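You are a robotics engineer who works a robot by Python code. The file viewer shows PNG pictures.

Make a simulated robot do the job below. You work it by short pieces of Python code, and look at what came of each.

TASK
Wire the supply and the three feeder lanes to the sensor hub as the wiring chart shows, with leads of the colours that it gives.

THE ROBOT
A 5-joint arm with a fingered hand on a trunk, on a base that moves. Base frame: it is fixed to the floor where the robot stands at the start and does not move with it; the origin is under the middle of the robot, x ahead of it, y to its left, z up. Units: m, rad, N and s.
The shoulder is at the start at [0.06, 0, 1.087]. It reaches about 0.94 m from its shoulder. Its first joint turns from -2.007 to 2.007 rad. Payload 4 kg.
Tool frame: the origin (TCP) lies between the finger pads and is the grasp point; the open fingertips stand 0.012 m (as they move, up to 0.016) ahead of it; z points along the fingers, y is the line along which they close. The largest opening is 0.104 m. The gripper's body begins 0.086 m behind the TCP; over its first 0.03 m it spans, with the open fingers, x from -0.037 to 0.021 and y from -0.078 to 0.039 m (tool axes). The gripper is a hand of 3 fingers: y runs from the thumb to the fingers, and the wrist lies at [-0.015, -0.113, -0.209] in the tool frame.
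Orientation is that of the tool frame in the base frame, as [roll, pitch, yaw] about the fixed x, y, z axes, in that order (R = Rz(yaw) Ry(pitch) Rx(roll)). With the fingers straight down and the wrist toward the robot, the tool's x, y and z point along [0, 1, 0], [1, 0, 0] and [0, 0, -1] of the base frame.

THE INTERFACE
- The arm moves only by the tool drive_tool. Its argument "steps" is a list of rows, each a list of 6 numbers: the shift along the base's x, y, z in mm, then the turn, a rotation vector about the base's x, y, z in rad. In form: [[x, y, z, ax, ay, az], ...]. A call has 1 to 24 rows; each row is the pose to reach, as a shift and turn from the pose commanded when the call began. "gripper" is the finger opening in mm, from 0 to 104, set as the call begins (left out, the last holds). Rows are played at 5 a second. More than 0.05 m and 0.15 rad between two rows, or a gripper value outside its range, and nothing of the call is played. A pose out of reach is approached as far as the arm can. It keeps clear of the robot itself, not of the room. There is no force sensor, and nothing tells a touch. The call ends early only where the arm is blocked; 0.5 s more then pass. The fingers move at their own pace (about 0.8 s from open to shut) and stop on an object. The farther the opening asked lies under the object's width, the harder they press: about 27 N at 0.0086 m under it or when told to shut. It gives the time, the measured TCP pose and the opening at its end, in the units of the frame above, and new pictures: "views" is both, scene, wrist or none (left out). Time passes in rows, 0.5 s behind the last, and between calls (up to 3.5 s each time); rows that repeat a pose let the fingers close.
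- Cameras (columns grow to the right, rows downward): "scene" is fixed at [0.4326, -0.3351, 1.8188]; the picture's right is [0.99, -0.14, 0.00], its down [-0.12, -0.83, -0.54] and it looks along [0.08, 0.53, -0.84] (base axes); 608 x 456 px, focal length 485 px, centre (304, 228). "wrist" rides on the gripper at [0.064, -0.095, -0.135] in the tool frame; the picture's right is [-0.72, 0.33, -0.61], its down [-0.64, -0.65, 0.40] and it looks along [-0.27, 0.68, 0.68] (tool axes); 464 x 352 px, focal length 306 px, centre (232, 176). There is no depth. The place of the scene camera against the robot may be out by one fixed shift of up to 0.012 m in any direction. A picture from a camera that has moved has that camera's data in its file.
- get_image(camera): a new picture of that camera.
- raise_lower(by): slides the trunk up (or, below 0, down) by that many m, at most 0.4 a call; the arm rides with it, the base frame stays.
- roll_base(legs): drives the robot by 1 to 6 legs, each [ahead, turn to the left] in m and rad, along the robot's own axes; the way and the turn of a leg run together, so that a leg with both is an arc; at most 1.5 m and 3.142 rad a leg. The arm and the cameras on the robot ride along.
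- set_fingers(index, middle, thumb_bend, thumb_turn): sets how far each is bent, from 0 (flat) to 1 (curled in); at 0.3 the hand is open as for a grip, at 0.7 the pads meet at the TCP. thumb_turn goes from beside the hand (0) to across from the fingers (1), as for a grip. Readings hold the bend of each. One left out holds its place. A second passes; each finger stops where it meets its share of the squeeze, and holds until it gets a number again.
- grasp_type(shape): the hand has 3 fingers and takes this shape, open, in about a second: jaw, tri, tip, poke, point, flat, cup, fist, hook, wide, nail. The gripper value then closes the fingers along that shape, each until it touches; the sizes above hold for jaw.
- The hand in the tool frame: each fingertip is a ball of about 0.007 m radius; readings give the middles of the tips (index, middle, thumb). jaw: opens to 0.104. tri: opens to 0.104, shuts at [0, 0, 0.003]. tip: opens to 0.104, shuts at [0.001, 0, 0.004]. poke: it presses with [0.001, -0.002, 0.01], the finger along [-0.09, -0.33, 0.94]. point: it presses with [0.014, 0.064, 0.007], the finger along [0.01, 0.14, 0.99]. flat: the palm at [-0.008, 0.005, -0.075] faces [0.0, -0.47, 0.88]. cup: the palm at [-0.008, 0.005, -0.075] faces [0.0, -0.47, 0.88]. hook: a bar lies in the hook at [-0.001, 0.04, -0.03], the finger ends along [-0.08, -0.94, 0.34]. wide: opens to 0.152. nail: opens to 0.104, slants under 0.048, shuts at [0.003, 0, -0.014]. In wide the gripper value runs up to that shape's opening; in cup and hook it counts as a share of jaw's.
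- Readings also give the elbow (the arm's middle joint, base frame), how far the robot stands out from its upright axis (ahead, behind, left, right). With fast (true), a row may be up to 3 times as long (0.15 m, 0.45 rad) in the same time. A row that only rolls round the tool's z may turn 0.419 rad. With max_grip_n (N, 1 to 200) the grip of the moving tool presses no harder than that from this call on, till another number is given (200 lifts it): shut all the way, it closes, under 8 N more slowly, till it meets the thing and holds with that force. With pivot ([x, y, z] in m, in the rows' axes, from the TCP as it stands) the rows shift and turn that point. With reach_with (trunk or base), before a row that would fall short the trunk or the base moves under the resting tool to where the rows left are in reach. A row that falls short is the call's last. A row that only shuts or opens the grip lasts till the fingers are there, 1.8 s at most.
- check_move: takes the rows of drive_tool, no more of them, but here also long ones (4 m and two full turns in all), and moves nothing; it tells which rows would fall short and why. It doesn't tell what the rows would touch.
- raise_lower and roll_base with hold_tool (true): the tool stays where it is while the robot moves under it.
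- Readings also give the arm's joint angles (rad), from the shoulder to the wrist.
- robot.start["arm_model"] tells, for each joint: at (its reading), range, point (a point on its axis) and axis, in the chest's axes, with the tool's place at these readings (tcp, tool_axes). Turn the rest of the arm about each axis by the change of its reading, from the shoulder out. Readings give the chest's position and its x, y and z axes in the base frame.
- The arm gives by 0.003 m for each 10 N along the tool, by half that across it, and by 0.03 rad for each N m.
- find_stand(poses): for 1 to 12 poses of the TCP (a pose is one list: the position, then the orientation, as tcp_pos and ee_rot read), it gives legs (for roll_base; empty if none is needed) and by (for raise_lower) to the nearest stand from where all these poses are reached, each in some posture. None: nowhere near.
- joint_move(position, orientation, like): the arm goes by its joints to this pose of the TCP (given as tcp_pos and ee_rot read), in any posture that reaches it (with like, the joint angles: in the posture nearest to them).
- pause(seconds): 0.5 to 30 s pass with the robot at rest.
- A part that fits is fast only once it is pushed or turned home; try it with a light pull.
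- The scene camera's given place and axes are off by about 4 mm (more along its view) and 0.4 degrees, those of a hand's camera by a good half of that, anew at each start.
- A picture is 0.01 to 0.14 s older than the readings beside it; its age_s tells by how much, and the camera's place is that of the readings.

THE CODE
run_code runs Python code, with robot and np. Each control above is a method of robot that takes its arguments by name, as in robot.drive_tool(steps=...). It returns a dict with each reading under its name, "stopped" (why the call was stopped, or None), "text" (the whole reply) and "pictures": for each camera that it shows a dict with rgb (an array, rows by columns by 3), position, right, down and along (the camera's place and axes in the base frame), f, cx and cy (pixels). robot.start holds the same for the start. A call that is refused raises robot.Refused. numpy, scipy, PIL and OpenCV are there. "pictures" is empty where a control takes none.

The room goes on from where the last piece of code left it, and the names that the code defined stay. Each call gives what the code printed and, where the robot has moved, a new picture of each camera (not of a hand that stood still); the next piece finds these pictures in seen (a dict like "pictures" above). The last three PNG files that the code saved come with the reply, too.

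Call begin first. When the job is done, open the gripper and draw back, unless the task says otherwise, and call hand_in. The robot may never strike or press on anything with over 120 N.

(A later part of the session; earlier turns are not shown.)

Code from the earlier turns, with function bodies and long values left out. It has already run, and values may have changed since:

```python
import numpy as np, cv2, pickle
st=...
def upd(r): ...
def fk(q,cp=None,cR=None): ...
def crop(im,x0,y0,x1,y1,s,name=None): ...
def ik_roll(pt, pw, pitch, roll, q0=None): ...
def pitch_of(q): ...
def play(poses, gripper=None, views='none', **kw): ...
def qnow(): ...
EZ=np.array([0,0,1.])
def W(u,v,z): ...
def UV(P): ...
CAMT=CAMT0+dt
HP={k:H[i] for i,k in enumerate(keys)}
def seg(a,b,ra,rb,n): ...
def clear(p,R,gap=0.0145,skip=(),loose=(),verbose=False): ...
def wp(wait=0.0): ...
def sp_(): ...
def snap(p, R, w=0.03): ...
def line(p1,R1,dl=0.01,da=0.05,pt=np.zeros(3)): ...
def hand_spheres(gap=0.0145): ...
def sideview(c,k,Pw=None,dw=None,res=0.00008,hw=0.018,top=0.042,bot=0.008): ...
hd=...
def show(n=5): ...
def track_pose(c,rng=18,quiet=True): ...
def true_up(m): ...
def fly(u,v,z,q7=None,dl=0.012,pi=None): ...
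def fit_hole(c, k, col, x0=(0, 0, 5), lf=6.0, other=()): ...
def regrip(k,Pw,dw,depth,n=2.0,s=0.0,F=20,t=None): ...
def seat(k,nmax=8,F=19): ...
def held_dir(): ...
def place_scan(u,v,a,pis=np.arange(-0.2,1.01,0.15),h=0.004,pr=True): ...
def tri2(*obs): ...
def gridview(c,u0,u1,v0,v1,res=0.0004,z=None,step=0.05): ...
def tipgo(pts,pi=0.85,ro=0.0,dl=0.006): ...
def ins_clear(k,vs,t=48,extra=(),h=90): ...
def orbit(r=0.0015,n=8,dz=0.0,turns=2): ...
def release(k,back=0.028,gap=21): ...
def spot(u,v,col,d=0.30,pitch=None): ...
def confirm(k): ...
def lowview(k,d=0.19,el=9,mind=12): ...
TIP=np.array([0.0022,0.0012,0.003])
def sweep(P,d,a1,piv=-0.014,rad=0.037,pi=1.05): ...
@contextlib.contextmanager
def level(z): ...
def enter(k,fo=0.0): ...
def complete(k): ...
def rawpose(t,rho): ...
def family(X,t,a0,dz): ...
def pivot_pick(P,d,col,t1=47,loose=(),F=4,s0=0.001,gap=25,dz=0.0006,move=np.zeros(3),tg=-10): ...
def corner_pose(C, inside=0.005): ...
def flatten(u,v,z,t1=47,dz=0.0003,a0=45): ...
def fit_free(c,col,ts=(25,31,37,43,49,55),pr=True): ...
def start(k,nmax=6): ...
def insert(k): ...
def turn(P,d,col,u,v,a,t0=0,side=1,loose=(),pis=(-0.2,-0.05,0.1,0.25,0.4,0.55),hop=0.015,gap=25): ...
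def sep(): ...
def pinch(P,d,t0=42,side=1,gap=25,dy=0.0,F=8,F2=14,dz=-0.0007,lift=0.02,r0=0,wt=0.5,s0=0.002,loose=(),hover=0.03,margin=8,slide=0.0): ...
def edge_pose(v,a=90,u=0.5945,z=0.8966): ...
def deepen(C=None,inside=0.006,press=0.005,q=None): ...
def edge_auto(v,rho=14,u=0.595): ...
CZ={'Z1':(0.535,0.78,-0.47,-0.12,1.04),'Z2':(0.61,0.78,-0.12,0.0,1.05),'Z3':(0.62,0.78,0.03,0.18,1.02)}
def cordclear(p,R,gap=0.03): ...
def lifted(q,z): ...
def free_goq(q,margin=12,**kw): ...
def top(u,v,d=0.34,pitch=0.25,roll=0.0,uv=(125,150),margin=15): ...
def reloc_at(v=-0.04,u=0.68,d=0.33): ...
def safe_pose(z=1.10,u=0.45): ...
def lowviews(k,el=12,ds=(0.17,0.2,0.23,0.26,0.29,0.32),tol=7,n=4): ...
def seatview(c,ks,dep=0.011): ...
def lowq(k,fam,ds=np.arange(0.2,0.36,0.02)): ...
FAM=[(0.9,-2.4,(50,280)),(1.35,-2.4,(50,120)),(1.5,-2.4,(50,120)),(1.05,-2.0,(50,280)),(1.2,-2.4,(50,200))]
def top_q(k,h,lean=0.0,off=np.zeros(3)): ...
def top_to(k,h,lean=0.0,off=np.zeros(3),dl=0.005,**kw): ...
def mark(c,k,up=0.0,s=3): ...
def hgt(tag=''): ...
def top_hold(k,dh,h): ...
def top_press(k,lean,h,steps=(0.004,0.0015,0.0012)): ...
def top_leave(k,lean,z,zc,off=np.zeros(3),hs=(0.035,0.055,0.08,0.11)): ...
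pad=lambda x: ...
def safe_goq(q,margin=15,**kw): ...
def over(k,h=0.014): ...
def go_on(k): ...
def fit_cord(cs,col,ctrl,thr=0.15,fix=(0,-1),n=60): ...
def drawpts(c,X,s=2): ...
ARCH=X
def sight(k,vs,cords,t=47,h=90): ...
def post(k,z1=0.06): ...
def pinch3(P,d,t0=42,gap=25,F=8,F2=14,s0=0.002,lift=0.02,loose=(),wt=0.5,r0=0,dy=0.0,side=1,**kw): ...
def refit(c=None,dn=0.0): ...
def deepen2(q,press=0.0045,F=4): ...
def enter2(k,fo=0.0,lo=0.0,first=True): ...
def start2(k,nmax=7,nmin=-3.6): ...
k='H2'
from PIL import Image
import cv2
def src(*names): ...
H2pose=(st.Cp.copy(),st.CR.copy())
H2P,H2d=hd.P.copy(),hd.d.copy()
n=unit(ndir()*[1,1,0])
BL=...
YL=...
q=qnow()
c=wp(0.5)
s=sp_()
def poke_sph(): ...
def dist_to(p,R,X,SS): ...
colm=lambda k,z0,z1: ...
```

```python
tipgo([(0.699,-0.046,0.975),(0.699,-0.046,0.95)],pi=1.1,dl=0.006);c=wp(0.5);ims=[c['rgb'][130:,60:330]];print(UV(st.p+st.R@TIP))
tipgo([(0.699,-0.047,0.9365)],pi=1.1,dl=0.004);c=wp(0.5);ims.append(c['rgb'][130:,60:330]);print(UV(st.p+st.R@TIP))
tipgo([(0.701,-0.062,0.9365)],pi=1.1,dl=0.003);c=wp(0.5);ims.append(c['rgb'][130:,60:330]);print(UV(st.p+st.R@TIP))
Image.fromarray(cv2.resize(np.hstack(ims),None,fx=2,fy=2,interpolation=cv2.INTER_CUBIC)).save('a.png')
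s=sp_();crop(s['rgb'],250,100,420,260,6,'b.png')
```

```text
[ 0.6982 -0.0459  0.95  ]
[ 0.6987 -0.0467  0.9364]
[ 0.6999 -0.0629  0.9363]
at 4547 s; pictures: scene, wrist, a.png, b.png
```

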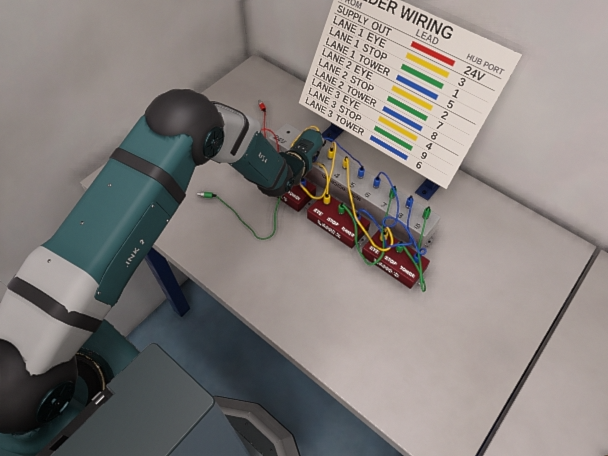

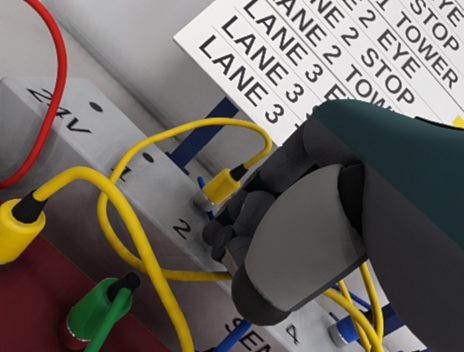

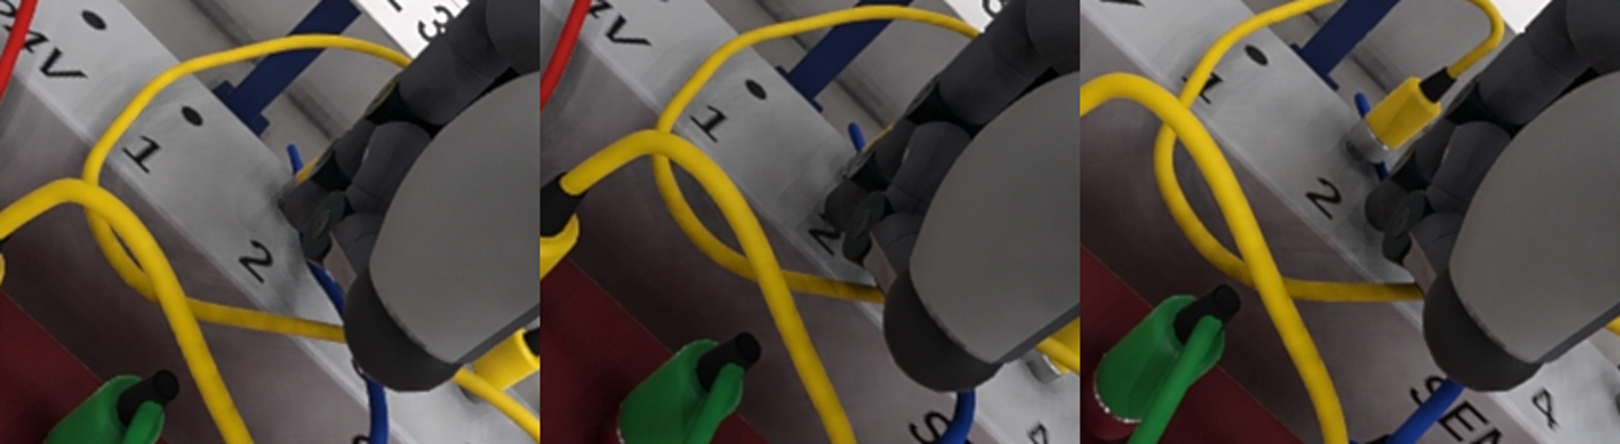

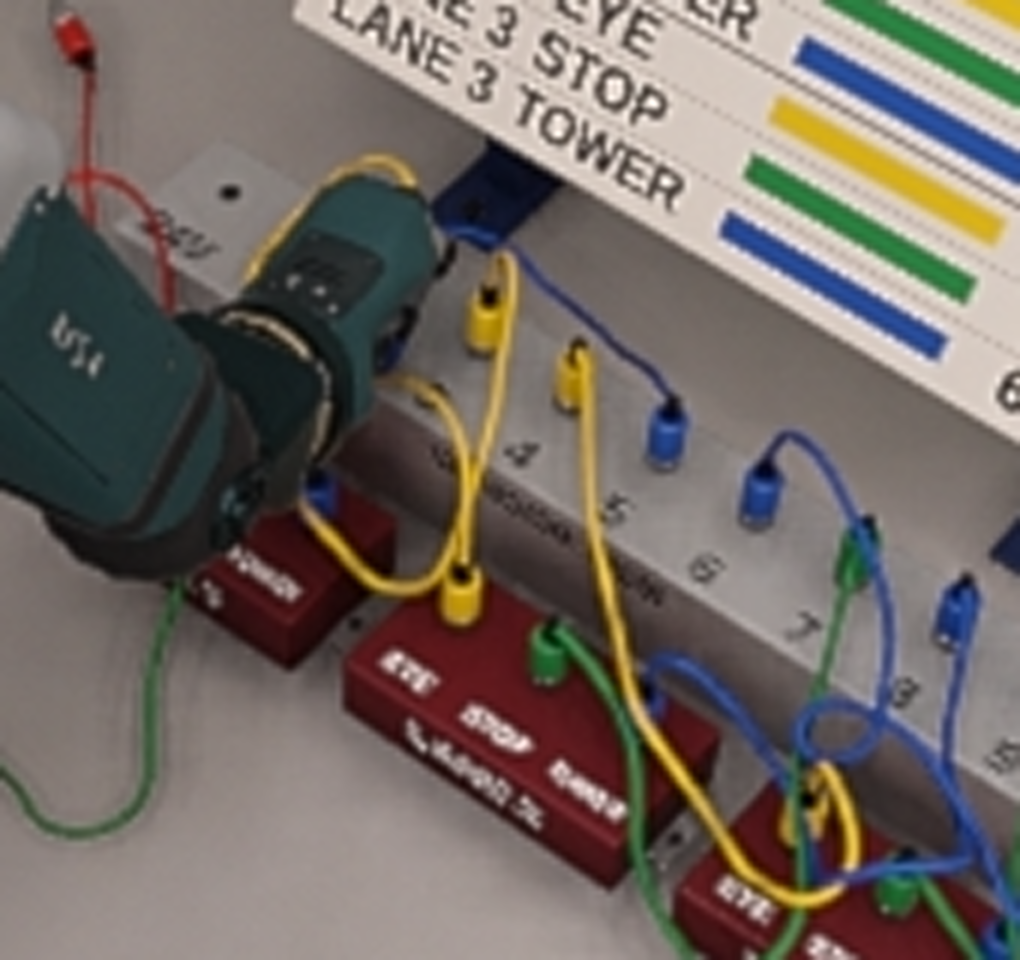

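```python
ims=[]
for u,v in ((0.704,-0.069),(0.710,-0.071)):
    tipgo([(u,v,0.9355)],pi=1.15,dl=0.003);c=wp(0.5);ims.append(crop(c['rgb'],140,140,270,270,5));print(UV(st.p+st.R@TIP),st.tips[0])
Image.fromarray(np.hstack(ims)).save('a.png')
s=sp_();crop(s['rgb'],250,100,420,260,6,'b.png')
```

```text
[ 0.7033 -0.0695  0.9353] [ 0.0021 -0.0013  0.0027]
[ 0.7098 -0.0705  0.9347] [ 0.0021 -0.0013  0.0027]
at 4550 s; pictures: scene, wrist, a.png, b.png
```

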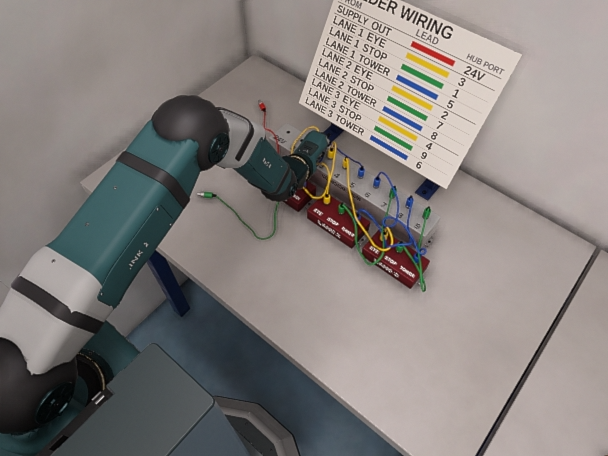

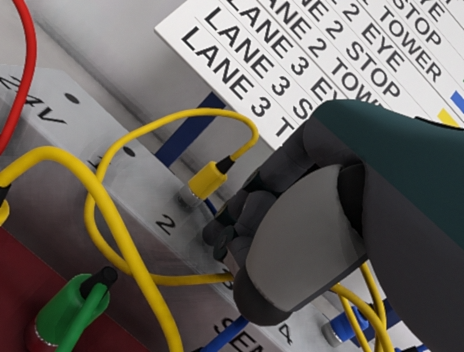

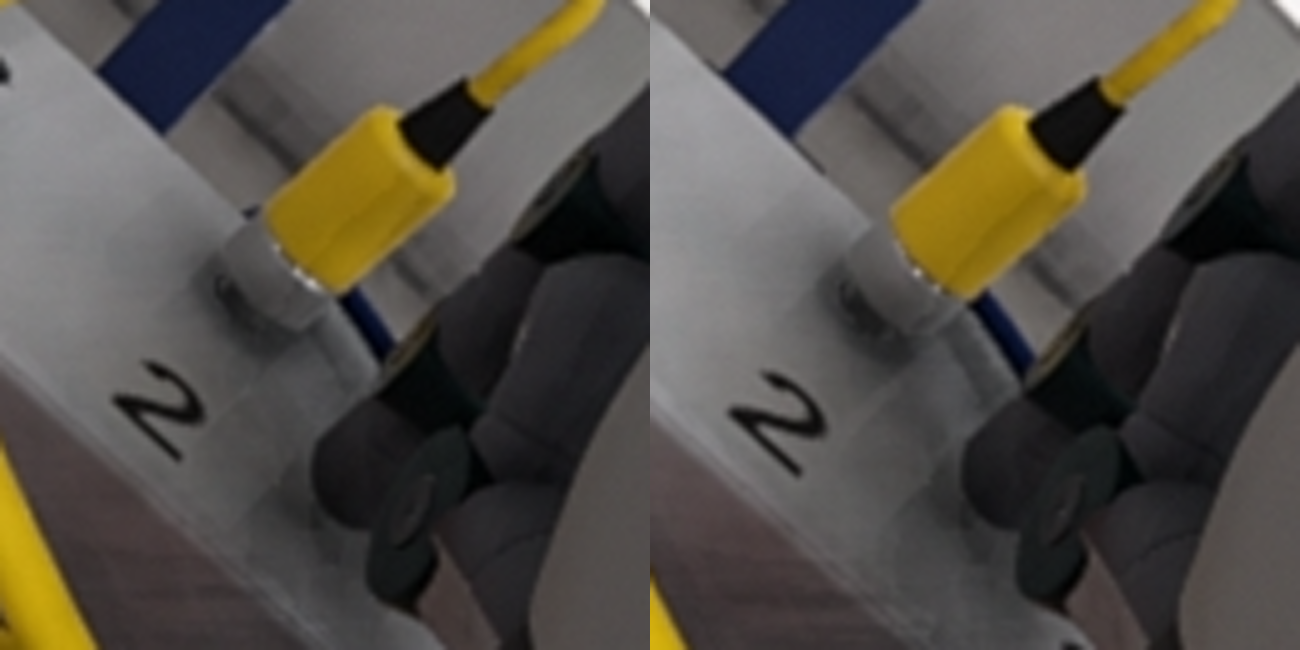

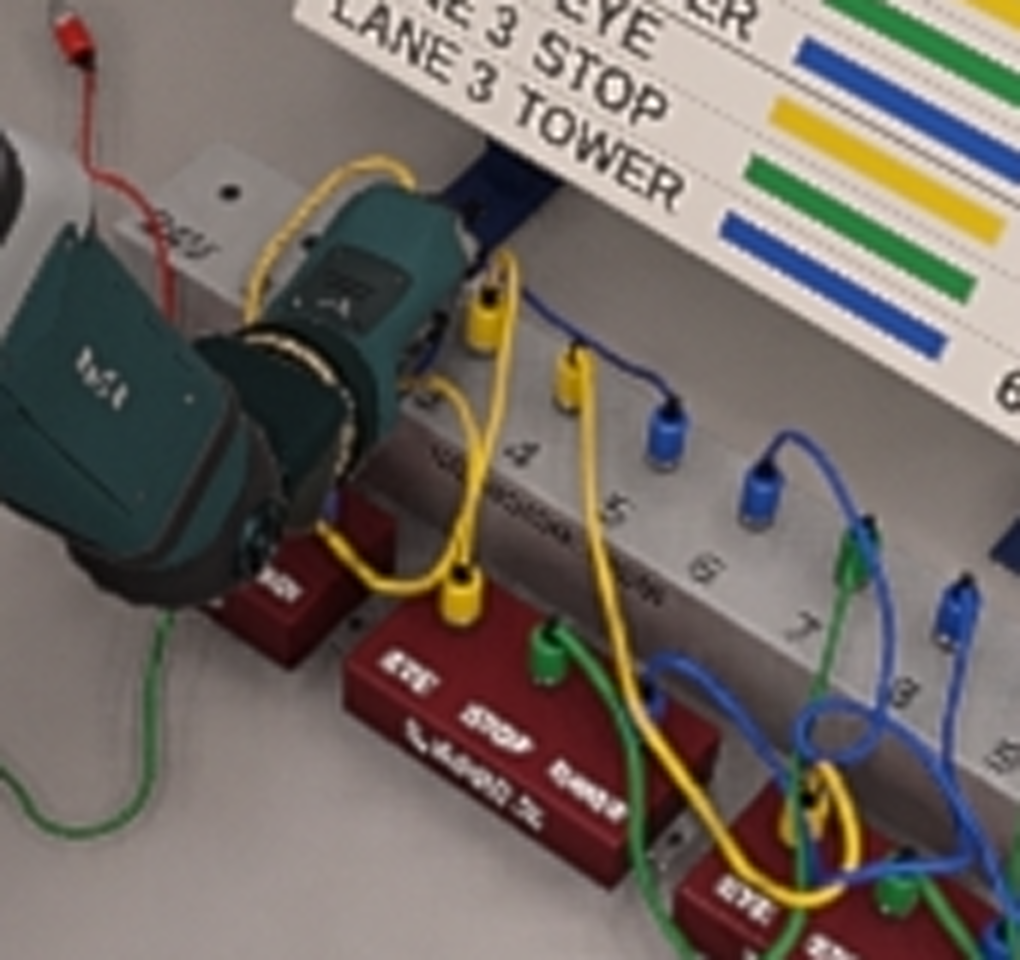

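```python
ims=[]
tipgo([(0.703,-0.066,0.940),(0.699,-0.056,0.946)],pi=1.12,dl=0.002);c=wp(0.5);ims.append(crop(c['rgb'],140,150,290,330,4))
tipgo([(0.696,-0.048,0.955),(0.696,-0.046,0.985)],pi=1.1,dl=0.005);c=wp(0.5);ims.append(crop(c['rgb'],140,172,290,352,4))
tipgo([(0.696,-0.046,1.03)],pi=1.0,dl=0.012);c=wp(0.5)
Image.fromarray(np.hstack(ims)).save('a.png')
s=sp_();crop(s['rgb'],250,100,420,260,6,'b.png')
```

```text
at 4558 s; pictures: scene, wrist, a.png, b.png
```

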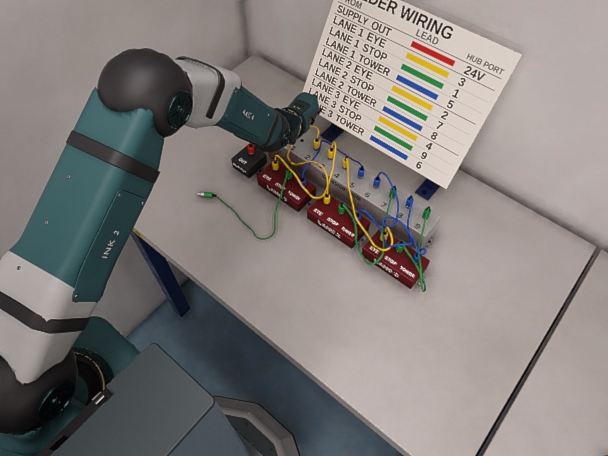

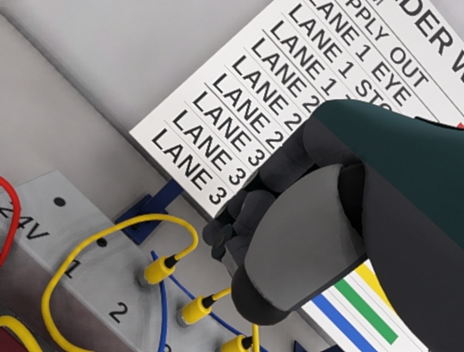

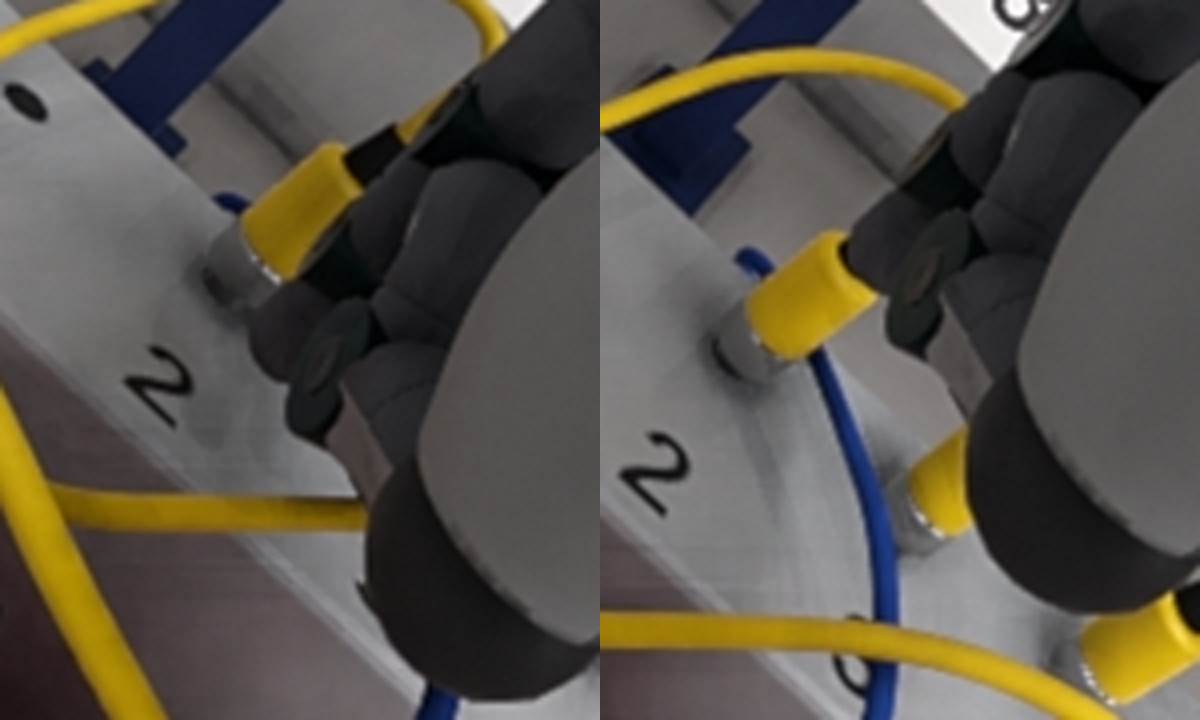

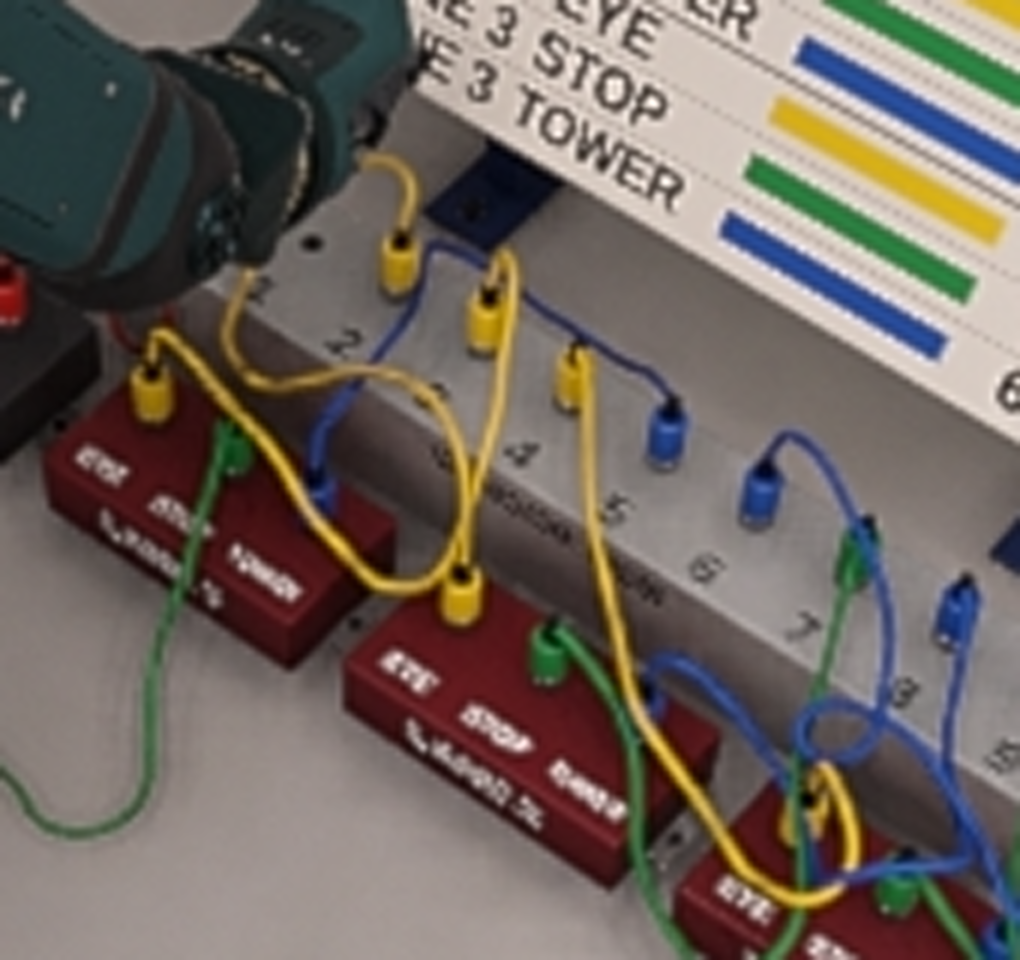

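```python
tipgo([(0.69,-0.03,1.08)],pi=0.95,dl=0.015)
upd(robot.grasp_type(shape='tip'));play([(st.Cp,st.CR)]*4,gripper=21);print(sep())
p,R=H2pose;hd.P,hd.d=H2P.copy(),H2d.copy()
q,e=snap(p+0.053*n+0.09*EZ,R);print(q,qnow(),UV(fk(q)[0]))
fly(0.684,-0.017,1.08,q7=q[4],pi=pitch_of(q))
play(line(*fk(q),dl=0.012));c=wp(0.5);ims=[crop(c['rgb'],60,60,340,352,1.8)]
q,e=snap(p+0.03*n+0.03*EZ,R);play(line(*fk(q),dl=0.008));c=wp(0.5);ims.append(crop(c['rgb'],60,60,340,352,1.8))
q,e=snap(p+0.016*n+0.011*EZ,R);play(line(*fk(q),dl=0.005));c=wp(0.5);ims.append(crop(c['rgb'],60,60,340,352,1.8));print(sep())
Image.fromarray(np.hstack(ims)).save('a.png')
```

```text
36.199999999999996
[ 1.2757  0.9096  1.6109 -0.3722 -0.8795] [ 1.3455  0.8176  1.6044 -0.2304 -0.    ] [ 0.6846 -0.0164  1.0405]
36.199999999999996
at 4572 s; pictures: scene, wrist, a.png
```

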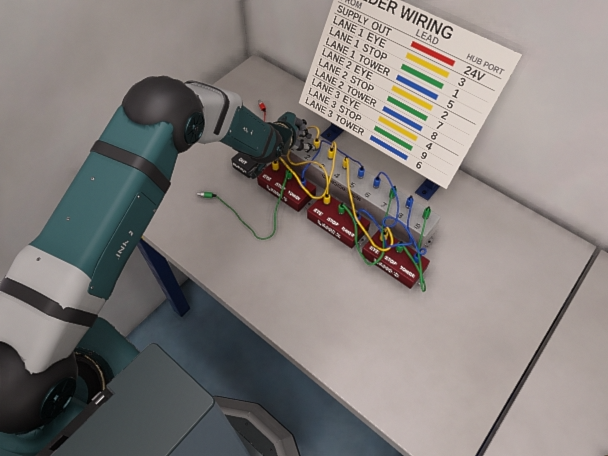

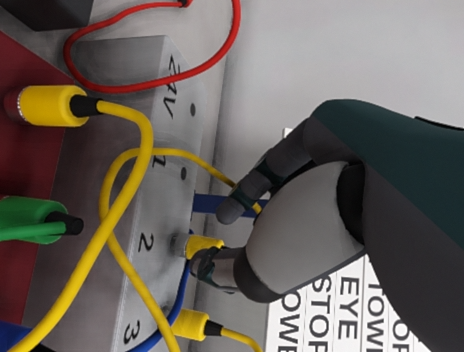

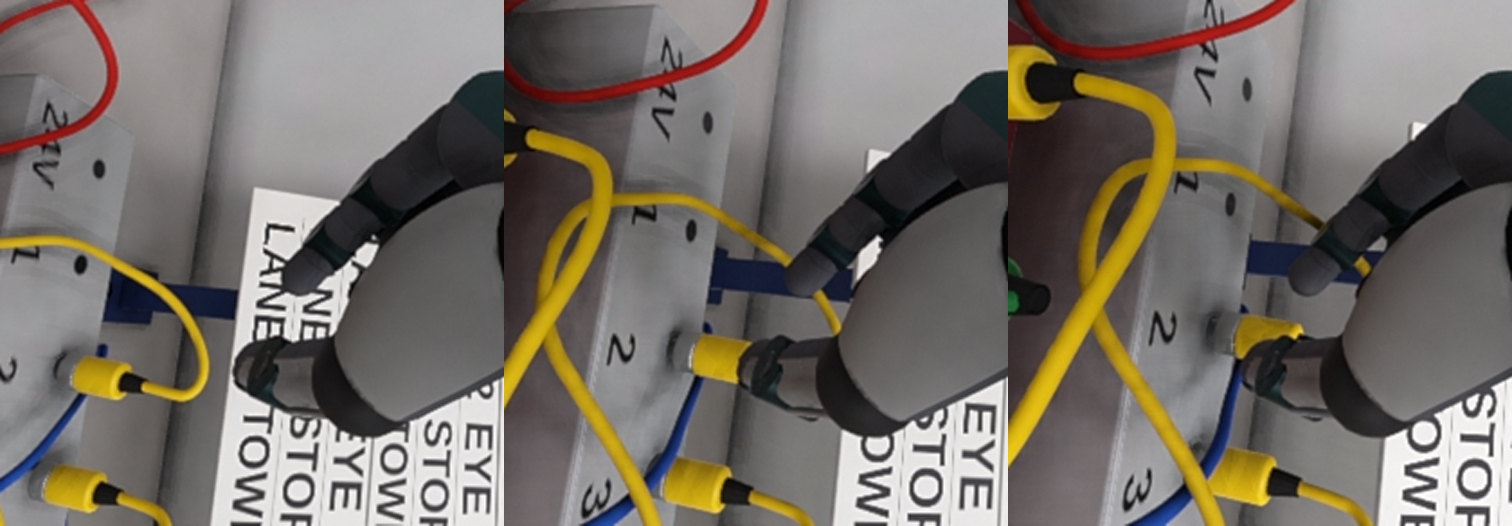

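```python
q,e=snap(p,R);play(line(*fk(q),dl=0.004)+[fk(q)]*2)
c=wp(0.5);track_pose(c);hd.c=c;print(c['nh'],sep())
hd.ims=[]
x,(Pw,dw)=fit_hole(c,k,hd.col,(0,0,6.0),lf=3.5);print(x);hd.ims.append(sideview(c,k,Pw,dw,res=0.00014,hw=0.015,top=0.04,bot=0.01))
if 4.5<x[2]<7.5:
    m=regrip(k,Pw,dw,x[2]*1e-3,n=-0.3,s=0.0,F=20);print(true_up(m),sep())
show(5)
```

```text
21 36.199999999999996
in hole: top leans fwd -0.4 left -1.8 depth 5.8 off -0.1 sc 37
[-0.4038 -1.8326  5.8354 -0.1261]
x [45.5  0.2 -0.2 -0.4  0.5] sc 28 nh 20| fwd -0.4 left 0.4 up -5.74 | lean 0.2 1.2 | held 0.4
x [45.5  0.  -0.4  0.3  0.6] sc 28 nh 20| fwd -0.1 left 0.4 up -5.68 | lean 0.2 -0.0 | held 0.6
-0.0057212772646693345 21.6
at 4578 s; pictures: scene, wrist, a.png
```

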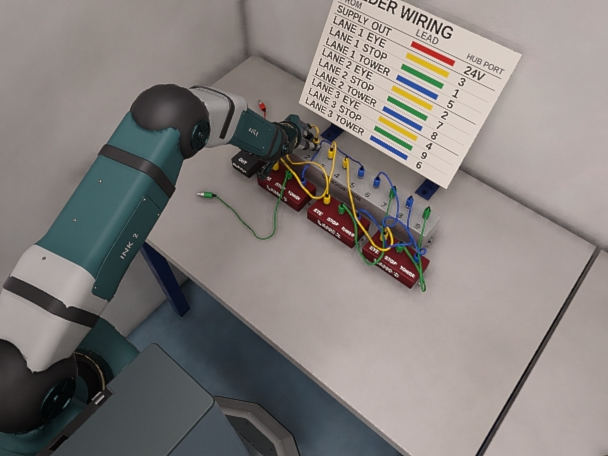

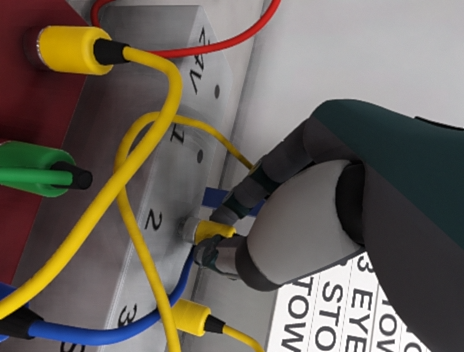

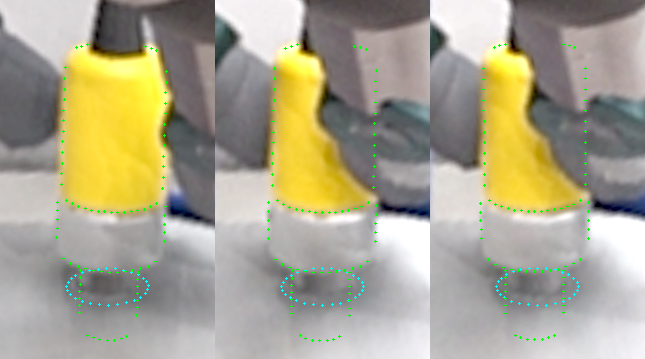

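```python
ok=seat(k);print('seat',ok, true_up(hd.m), hd.x, hd.sc)
show(5)
```

```text
x [45.5 -0.1  0.8 -1.   0.6] sc 22 nh 20| fwd -0.1 left 0.4 up -6.01 | lean -0.4 -1.1 | held 4.0
   true up -6.02 load 3.5 nh 20
x [45.5 -0.3  1.1 -2.1  0.6] sc 21 nh 21| fwd -0.5 left 0.4 up -7.10 | lean -1.0 -0.7 | held 3.9
   true up -7.16 load 3.5 nh 21
in hole: top leans fwd 1.2 left 1.2 depth 7.4 off 0.1 sc 37
x [45.6 -0.1 -0.   0.4  0.5] sc 28 nh 20| fwd 0.4 left 0.0 up -7.52 | lean -0.9 -1.4 | held 0.2
x [45.6  0.   0.1 -0.8  0.5] sc 28 nh 21| fwd 0.6 left 0.2 up -7.59 | lean -0.2 -1.0 | held -0.0
x [45.7  0.   1.3 -1.8  0.5] sc 21 nh 21| fwd 0.5 left 0.1 up -8.32 | lean -0.6 -0.7 | held 3.3
   true up -8.07 load 3.1 nh 21
x [45.7  0.   1.6 -2.3  0.5] sc 21 nh 21| fwd 0.2 left 0.2 up -9.19 | lean -0.8 -0.5 | held 4.1
   true up -9.02 load 3.9 nh 21
x [45.6  0.1  2.  -3.5  0.5] sc 22 nh 21| fwd -0.3 left -0.0 up -10.02 | lean -1.7 -0.9 | held 4.0
   true up -9.94 load 3.8 nh 21
x [45.7  0.3  2.1 -3.9  0.4] sc 20 nh 21| fwd -0.7 left 0.1 up -10.35 | lean -1.8 -0.4 | held 4.8
   true up -10.39 load 4.6 nh 21
seat True -0.01038772557042033 [45.6512  0.3412  2.0798 -3.9036  0.4417] 19.91082146721891
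at 4611 s; pictures: scene, wrist, a.png
```

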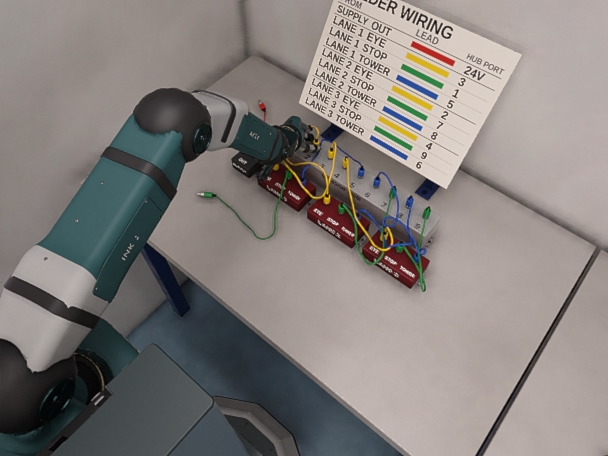

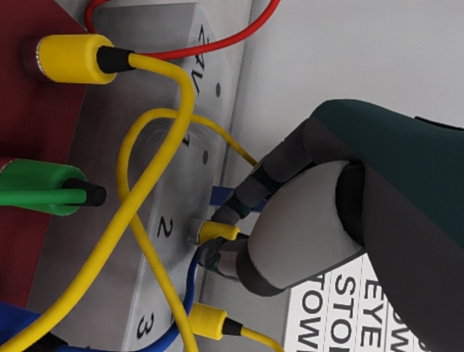

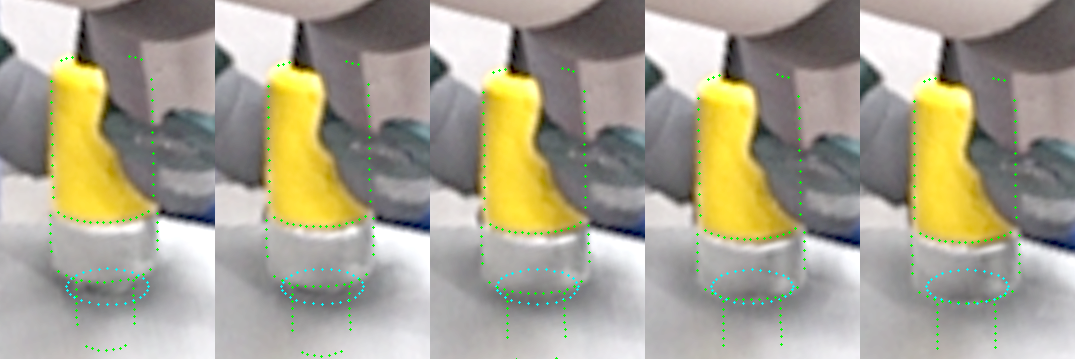

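```python
ok=confirm(k);print(ok)
show(5)
```

```text
in hole: top leans fwd 0.0 left 0.6 depth 10.2 off -0.1 sc 31
x [45.8  0.9  0.1 -0.8  0.2] sc 21 nh 21| fwd -0.7 left -0.1 up -9.91 | lean -0.4 -1.6 | held 0.8
x [45.8  0.4  0.2 -0.7  0.2] sc 21 nh 21| fwd -0.3 left 0.2 up -10.13 | lean -0.1 -1.1 | held 0.4
x [45.8  0.5  1.5 -2.6  0.2] sc 21 nh 21| fwd -1.0 left -0.1 up -9.89 | lean -1.0 -1.3 | held 5.1
   true up -10.15 load 4.4 nh 21
x [45.9  0.6  2.3 -3.8  0.2] sc 21 nh 21| fwd -1.1 left 0.1 up -9.90 | lean -1.7 -0.9 | held 6.5
   true up -10.11 load 5.8 nh 21
x [45.7  1.1  1.  -3.6  0.1] sc 20 nh 21| fwd -1.8 left 0.0 up -9.81 | lean -2.2 -0.8 | held -0.8
x [45.8  0.8  1.8 -3.7  0.2] sc 20 nh 21| fwd -1.4 left 0.1 up -9.82 | lean -1.8 -0.8 | held 4.9
[-10.15 -10.11] under pull -10.23 (1.6) after -10.13
True
at 4628 s; pictures: scene, wrist, a.png
```

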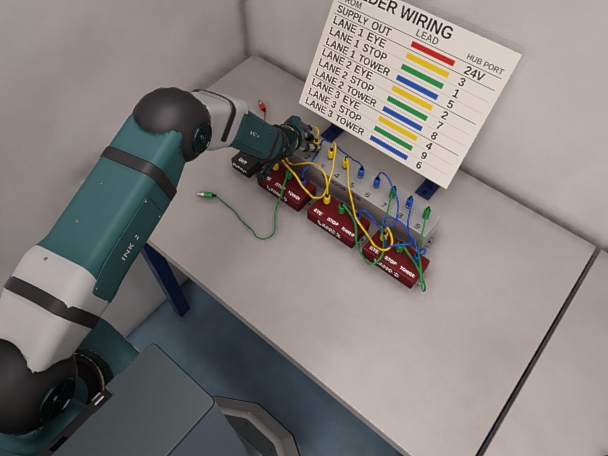

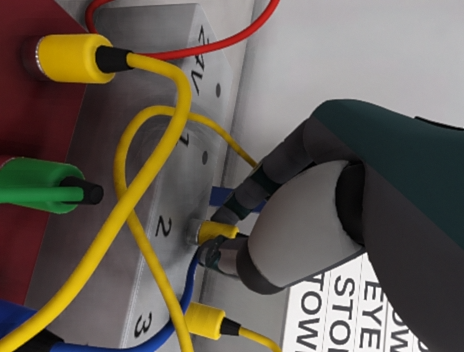

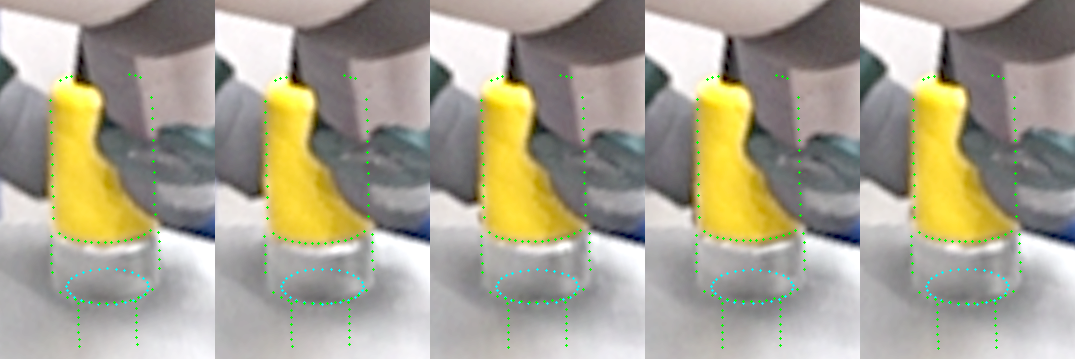

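```python
release(k);print(sep())
print(FAM)
q=lowq('H2',FAM[2])
c=wp(0.5);crop(c['rgb'],60,60,340,352,2,'a.png')
```

```text
36.3
[(0.9, -2.4, (50, 280)), (1.35, -2.4, (50, 120)), (1.5, -2.4, (50, 120)), (1.05, -2.0, (50, 280)), (1.2, -2.4, (50, 200))]
H2 d 0.30 el 11.3 [ 1.16  1.19  1.93 -1.49 -2.4 ] (80.0, 'fing', 'plug1E') (4.8, 'Z2') [ 0.438 -0.098  0.985]
at 4634 s; pictures: scene, wrist, a.png
```

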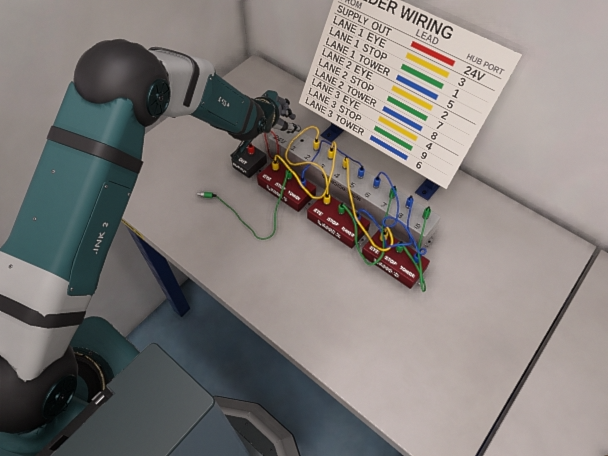

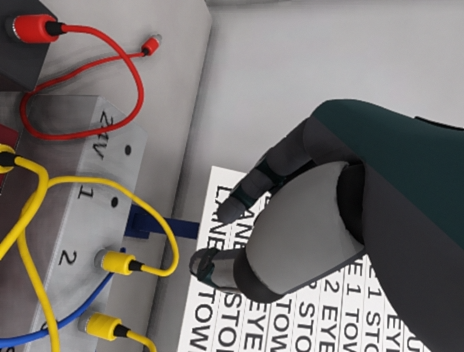

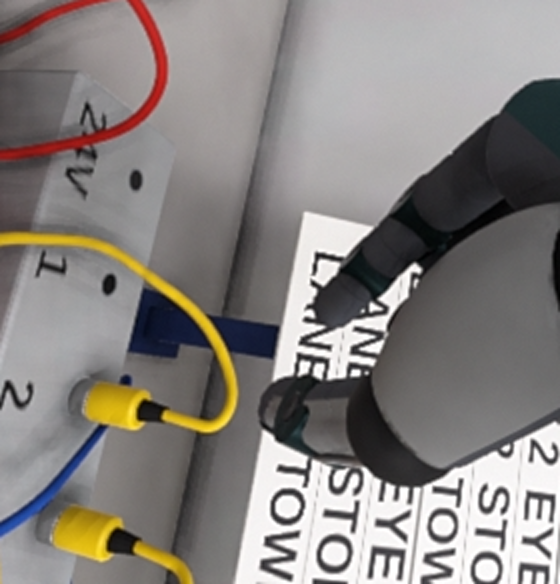

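```python
c4=c;free_goq(q);c=wp(0.6);cL=c
Image.fromarray(seatview(c,['H1','H2','H3','H4','H5','1E','1S','1T','2E'])).save('a.png')
Image.fromarray(np.ascontiguousarray(np.rot90(crop(c['rgb'],0,0,250,352,3),2))).save('b.png')
```

```text
at 4639 s; pictures: scene, wrist, a.png, b.png
```

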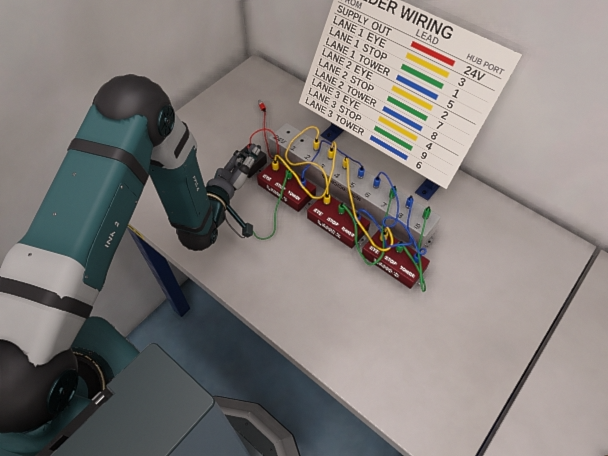

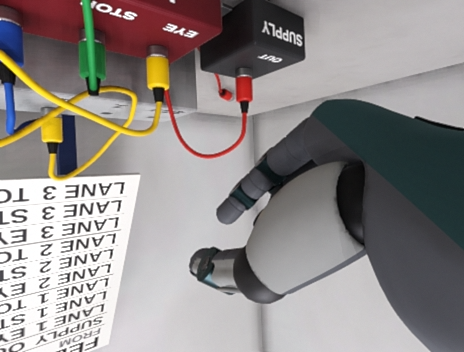

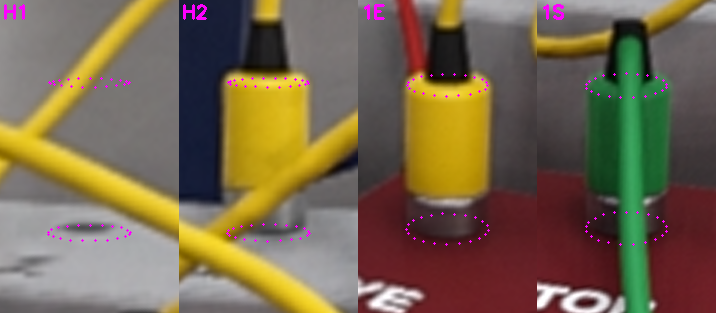

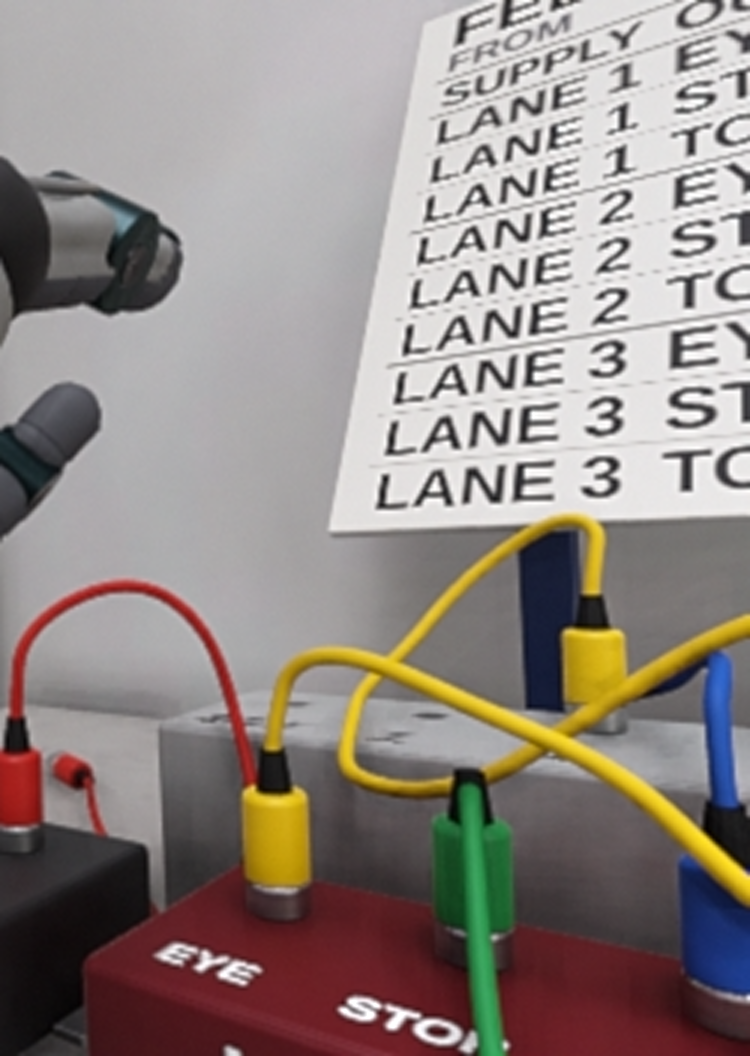

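```python
s=sp_()
def rs_(X,n=60):
    L=np.r_[0,np.cumsum(np.linalg.norm(np.diff(X,axis=0),axis=1))];t=np.linspace(0,L[-1],n);return np.stack([np.interp(t,L,X[:,i]) for i in range(3)],1)
YL=fit_cord([s,c4,cL],'y',[(0.7295,-0.047,0.962),(0.733,-0.047,0.982),(0.742,-0.034,0.985),(0.743,-0.015,0.969),(0.732,0.0,0.95),(0.71,0.008,0.94),(0.685,0.004,0.934),(0.665,-0.01,0.93),(0.66,-0.035,0.937),(0.665,-0.065,0.952),(0.672,-0.10,0.967),(0.66,-0.13,0.968),(0.64,-0.152,0.955),(0.634,-0.157,0.935)],n=120)
print(np.round(UV(rs_(YL,24)),3))
RL=fit_cord([s,c4,cL],'r',[(0.634,0.085,0.934),(0.637,0.085,0.96),(0.655,0.075,0.982),(0.678,0.055,0.975),(0.683,0.04,0.945),(0.675,0.035,0.91)],n=60,fix=(0,))
print(np.round(UV(rs_(RL,10)),3))
E1=fit_cord([s,c4,cL],'y',[(0.634,0.003,0.934),(0.634,0.0,0.955),(0.63,-0.02,0.957),(0.62,-0.05,0.945),(0.61,-0.085,0.93),(0.605,-0.115,0.925),(0.615,-0.14,0.94),(0.65,-0.135,0.975),(0.69,-0.115,1.0),(0.725,-0.098,0.995),(0.7295,-0.092,0.963)],n=100)
print(np.round(UV(rs_(E1,16)),3))
X=np.vstack([YL,RL,E1])
Image.fromarray(drawpts(s,X,5)[550:1100,1150:1800]).save('a.png')
Image.fromarray(np.hstack([drawpts(c_,X,2)[:,:560] for c_ in (c4,cL)])).save('b.png')
```

```text
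[[ 0.729 -0.047  0.962]
 [ 0.735 -0.047  0.983]
 [ 0.741 -0.027  0.98 ]
 [ 0.738 -0.01   0.966]
 [ 0.728  0.001  0.951]
 [ 0.71   0.007  0.94 ]
 [ 0.691  0.008  0.929]
 [ 0.671 -0.     0.923]
 [ 0.657 -0.016  0.923]
 [ 0.655 -0.037  0.929]
 [ 0.657 -0.056  0.941]
 [ 0.662 -0.072  0.955]
 [ 0.667 -0.091  0.964]
 [ 0.671 -0.113  0.964]
 [ 0.682 -0.13   0.96 ]
 [ 0.703 -0.123  0.959]
 [ 0.72  -0.109  0.959]
 [ 0.734 -0.093  0.959]
 [ 0.722 -0.094  0.954]
 [ 0.704 -0.106  0.95 ]
 [ 0.687 -0.118  0.946]
 [ 0.669 -0.131  0.942]
 [ 0.651 -0.144  0.939]
 [ 0.634 -0.157  0.935]]
[[0.634 0.085 0.934]
 [0.635 0.083 0.949]
 [0.641 0.08  0.962]
 [0.654 0.074 0.968]
 [0.666 0.066 0.971]
 [0.676 0.056 0.966]
 [0.682 0.049 0.954]
 [0.683 0.042 0.941]
 [0.68  0.037 0.927]
 [0.676 0.032 0.914]]
[[ 0.634  0.003  0.934]
 [ 0.635 -0.009  0.957]
 [ 0.635 -0.033  0.951]
 [ 0.655 -0.049  0.941]
 [ 0.677 -0.06   0.927]
 [ 0.697 -0.069  0.909]
 [ 0.717 -0.078  0.893]
 [ 0.727 -0.099  0.896]
 [ 0.717 -0.115  0.918]
 [ 0.702 -0.124  0.94 ]
 [ 0.683 -0.124  0.959]
 [ 0.666 -0.105  0.966]
 [ 0.678 -0.086  0.959]
 [ 0.706 -0.089  0.957]
 [ 0.733 -0.095  0.956]
 [ 0.73  -0.092  0.963]]
at 4639 s; pictures: a.png, b.png
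```

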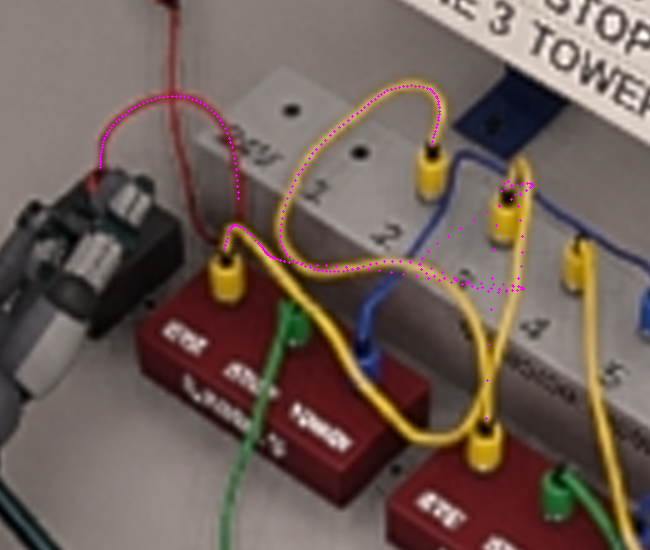

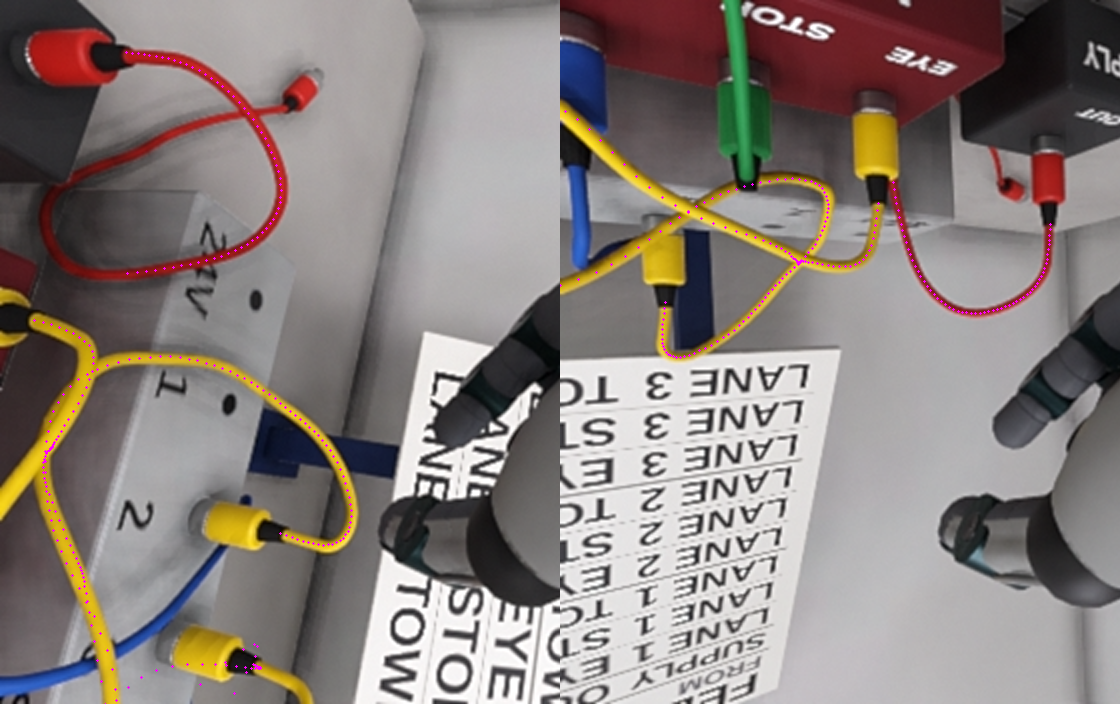

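```python
qq,e=ik_roll(TIP,W(0.712,0.024,1.08),1.05,0.0,np.array([1.3,0.8,1.6,-0.3,0]));free_goq(qq)
upd(robot.grasp_type(shape='poke'))
E1=np.array([W(*p_) for p_ in seg((0.634,0.003,0.934),(0.635,-0.009,0.957),0,0,5)[:,:3]]) if False else np.vstack([np.linspace(W(0.634,0.003,0.934),W(0.635,-0.009,0.957),6),np.linspace(W(0.635,-0.009,0.957),W(0.625,-0.06,0.942),10)])
for pi in (1.0,1.1,1.2):
  for u,v in ((0.712,0.024),(0.708,0.0),(0.704,-0.02),(0.698,-0.04)):
    qq,e=ik_roll(TIP,W(u,v,0.937),pi,0.0,qnow());p_,R_=fk(qq);SS=poke_sph()
    print(pi,v,'H2',dist_to(p_,R_,colm('H2',0,0.04),SS),'Ytop',dist_to(p_,R_,YL[:25],SS),'red',dist_to(p_,R_,RL,SS),'1E',dist_to(p_,R_,E1,SS))
```

```text
1.0 0.024 H2 (51.9, 'mid') Ytop (30.8, 'mid') red (22.3, 'thumb') 1E (24.5, 'thumb')
1.0 0.0 H2 (31.0, 'mid') Ytop (9.6, 'mid') red (40.2, 'fing') 1E (14.7, 'thumb')
1.0 -0.02 H2 (15.3, 'mid') Ytop (6.1, 'mid') red (55.4, 'fing') 1E (16.8, 'thumb')
1.0 -0.04 H2 (8.9, 'mid') Ytop (4.2, 'mid') red (71.8, 'fing') 1E (20.5, 'thumb')
1.1 0.024 H2 (51.9, 'mid') Ytop (31.0, 'mid') red (21.4, 'thumb') 1E (18.3, 'thumb')
1.1 0.0 H2 (31.5, 'mid') Ytop (11.9, 'mid') red (40.2, 'fing') 1E (7.7, 'thumb')
1.1 -0.02 H2 (16.6, 'mid') Ytop (10.4, 'mid') red (55.4, 'fing') 1E (10.5, 'thumb')
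1.1 -0.04 H2 (12.9, 'mid') Ytop (8.9, 'mid') red (71.8, 'fing') 1E (14.2, 'thumb')
1.2 0.024 H2 (52.1, 'mid') Ytop (31.4, 'mid') red (20.9, 'thumb') 1E (12.7, 'thumb')
1.2 0.0 H2 (32.1, 'mid') Ytop (14.9, 'mid') red (40.2, 'fing') 1E (0.8, 'thumb')
1.2 -0.02 H2 (18.4, 'mid') Ytop (14.8, 'mid') red (55.4, 'fing') 1E (4.2, 'thumb')
1.2 -0.04 H2 (17.0, 'mid') Ytop (13.6, 'mid') red (71.8, 'fing') 1E (8.1, 'thumb')
at 4646 s; pictures: scene, wrist
```

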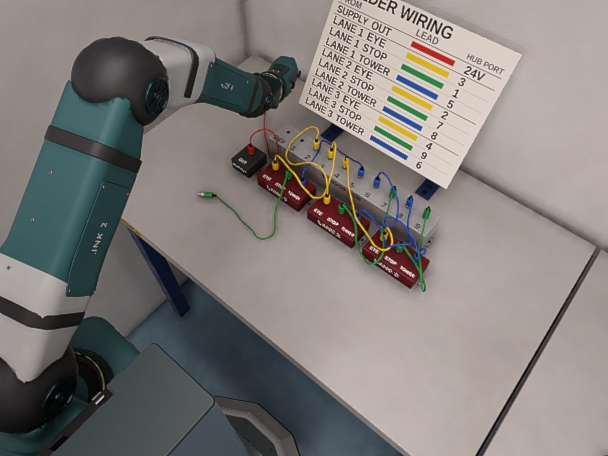

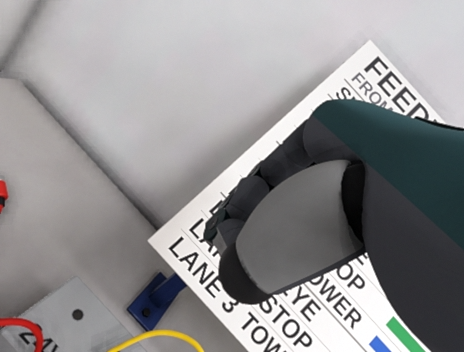

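```python
tipgo([(0.712,0.024,0.99)],pi=1.05,dl=0.015)
tipgo([(0.712,0.024,0.9355)],pi=1.05,dl=0.007);c=wp(0.5);ims=[c['rgb'][60:,40:330]]
tipgo([(0.708,0.0,0.9355),(0.705,-0.015,0.9355)],pi=1.05,dl=0.004);c=wp(0.5);ims.append(c['rgb'][60:,40:330])
tipgo([(0.699,-0.038,0.9355)],pi=1.05,dl=0.004);c=wp(0.5);ims.append(c['rgb'][60:,40:330]);print(st.tips[0])
Image.fromarray(cv2.resize(np.hstack(ims),None,fx=1.8,fy=1.8,interpolation=cv2.INTER_CUBIC)).save('a.png')
s=sp_();crop(s['rgb'],250,100,420,260,5,'b.png')
```

```text
[0.0016 0.0007 0.0032]
at 4656 s; pictures: scene, wrist, a.png, b.png
```

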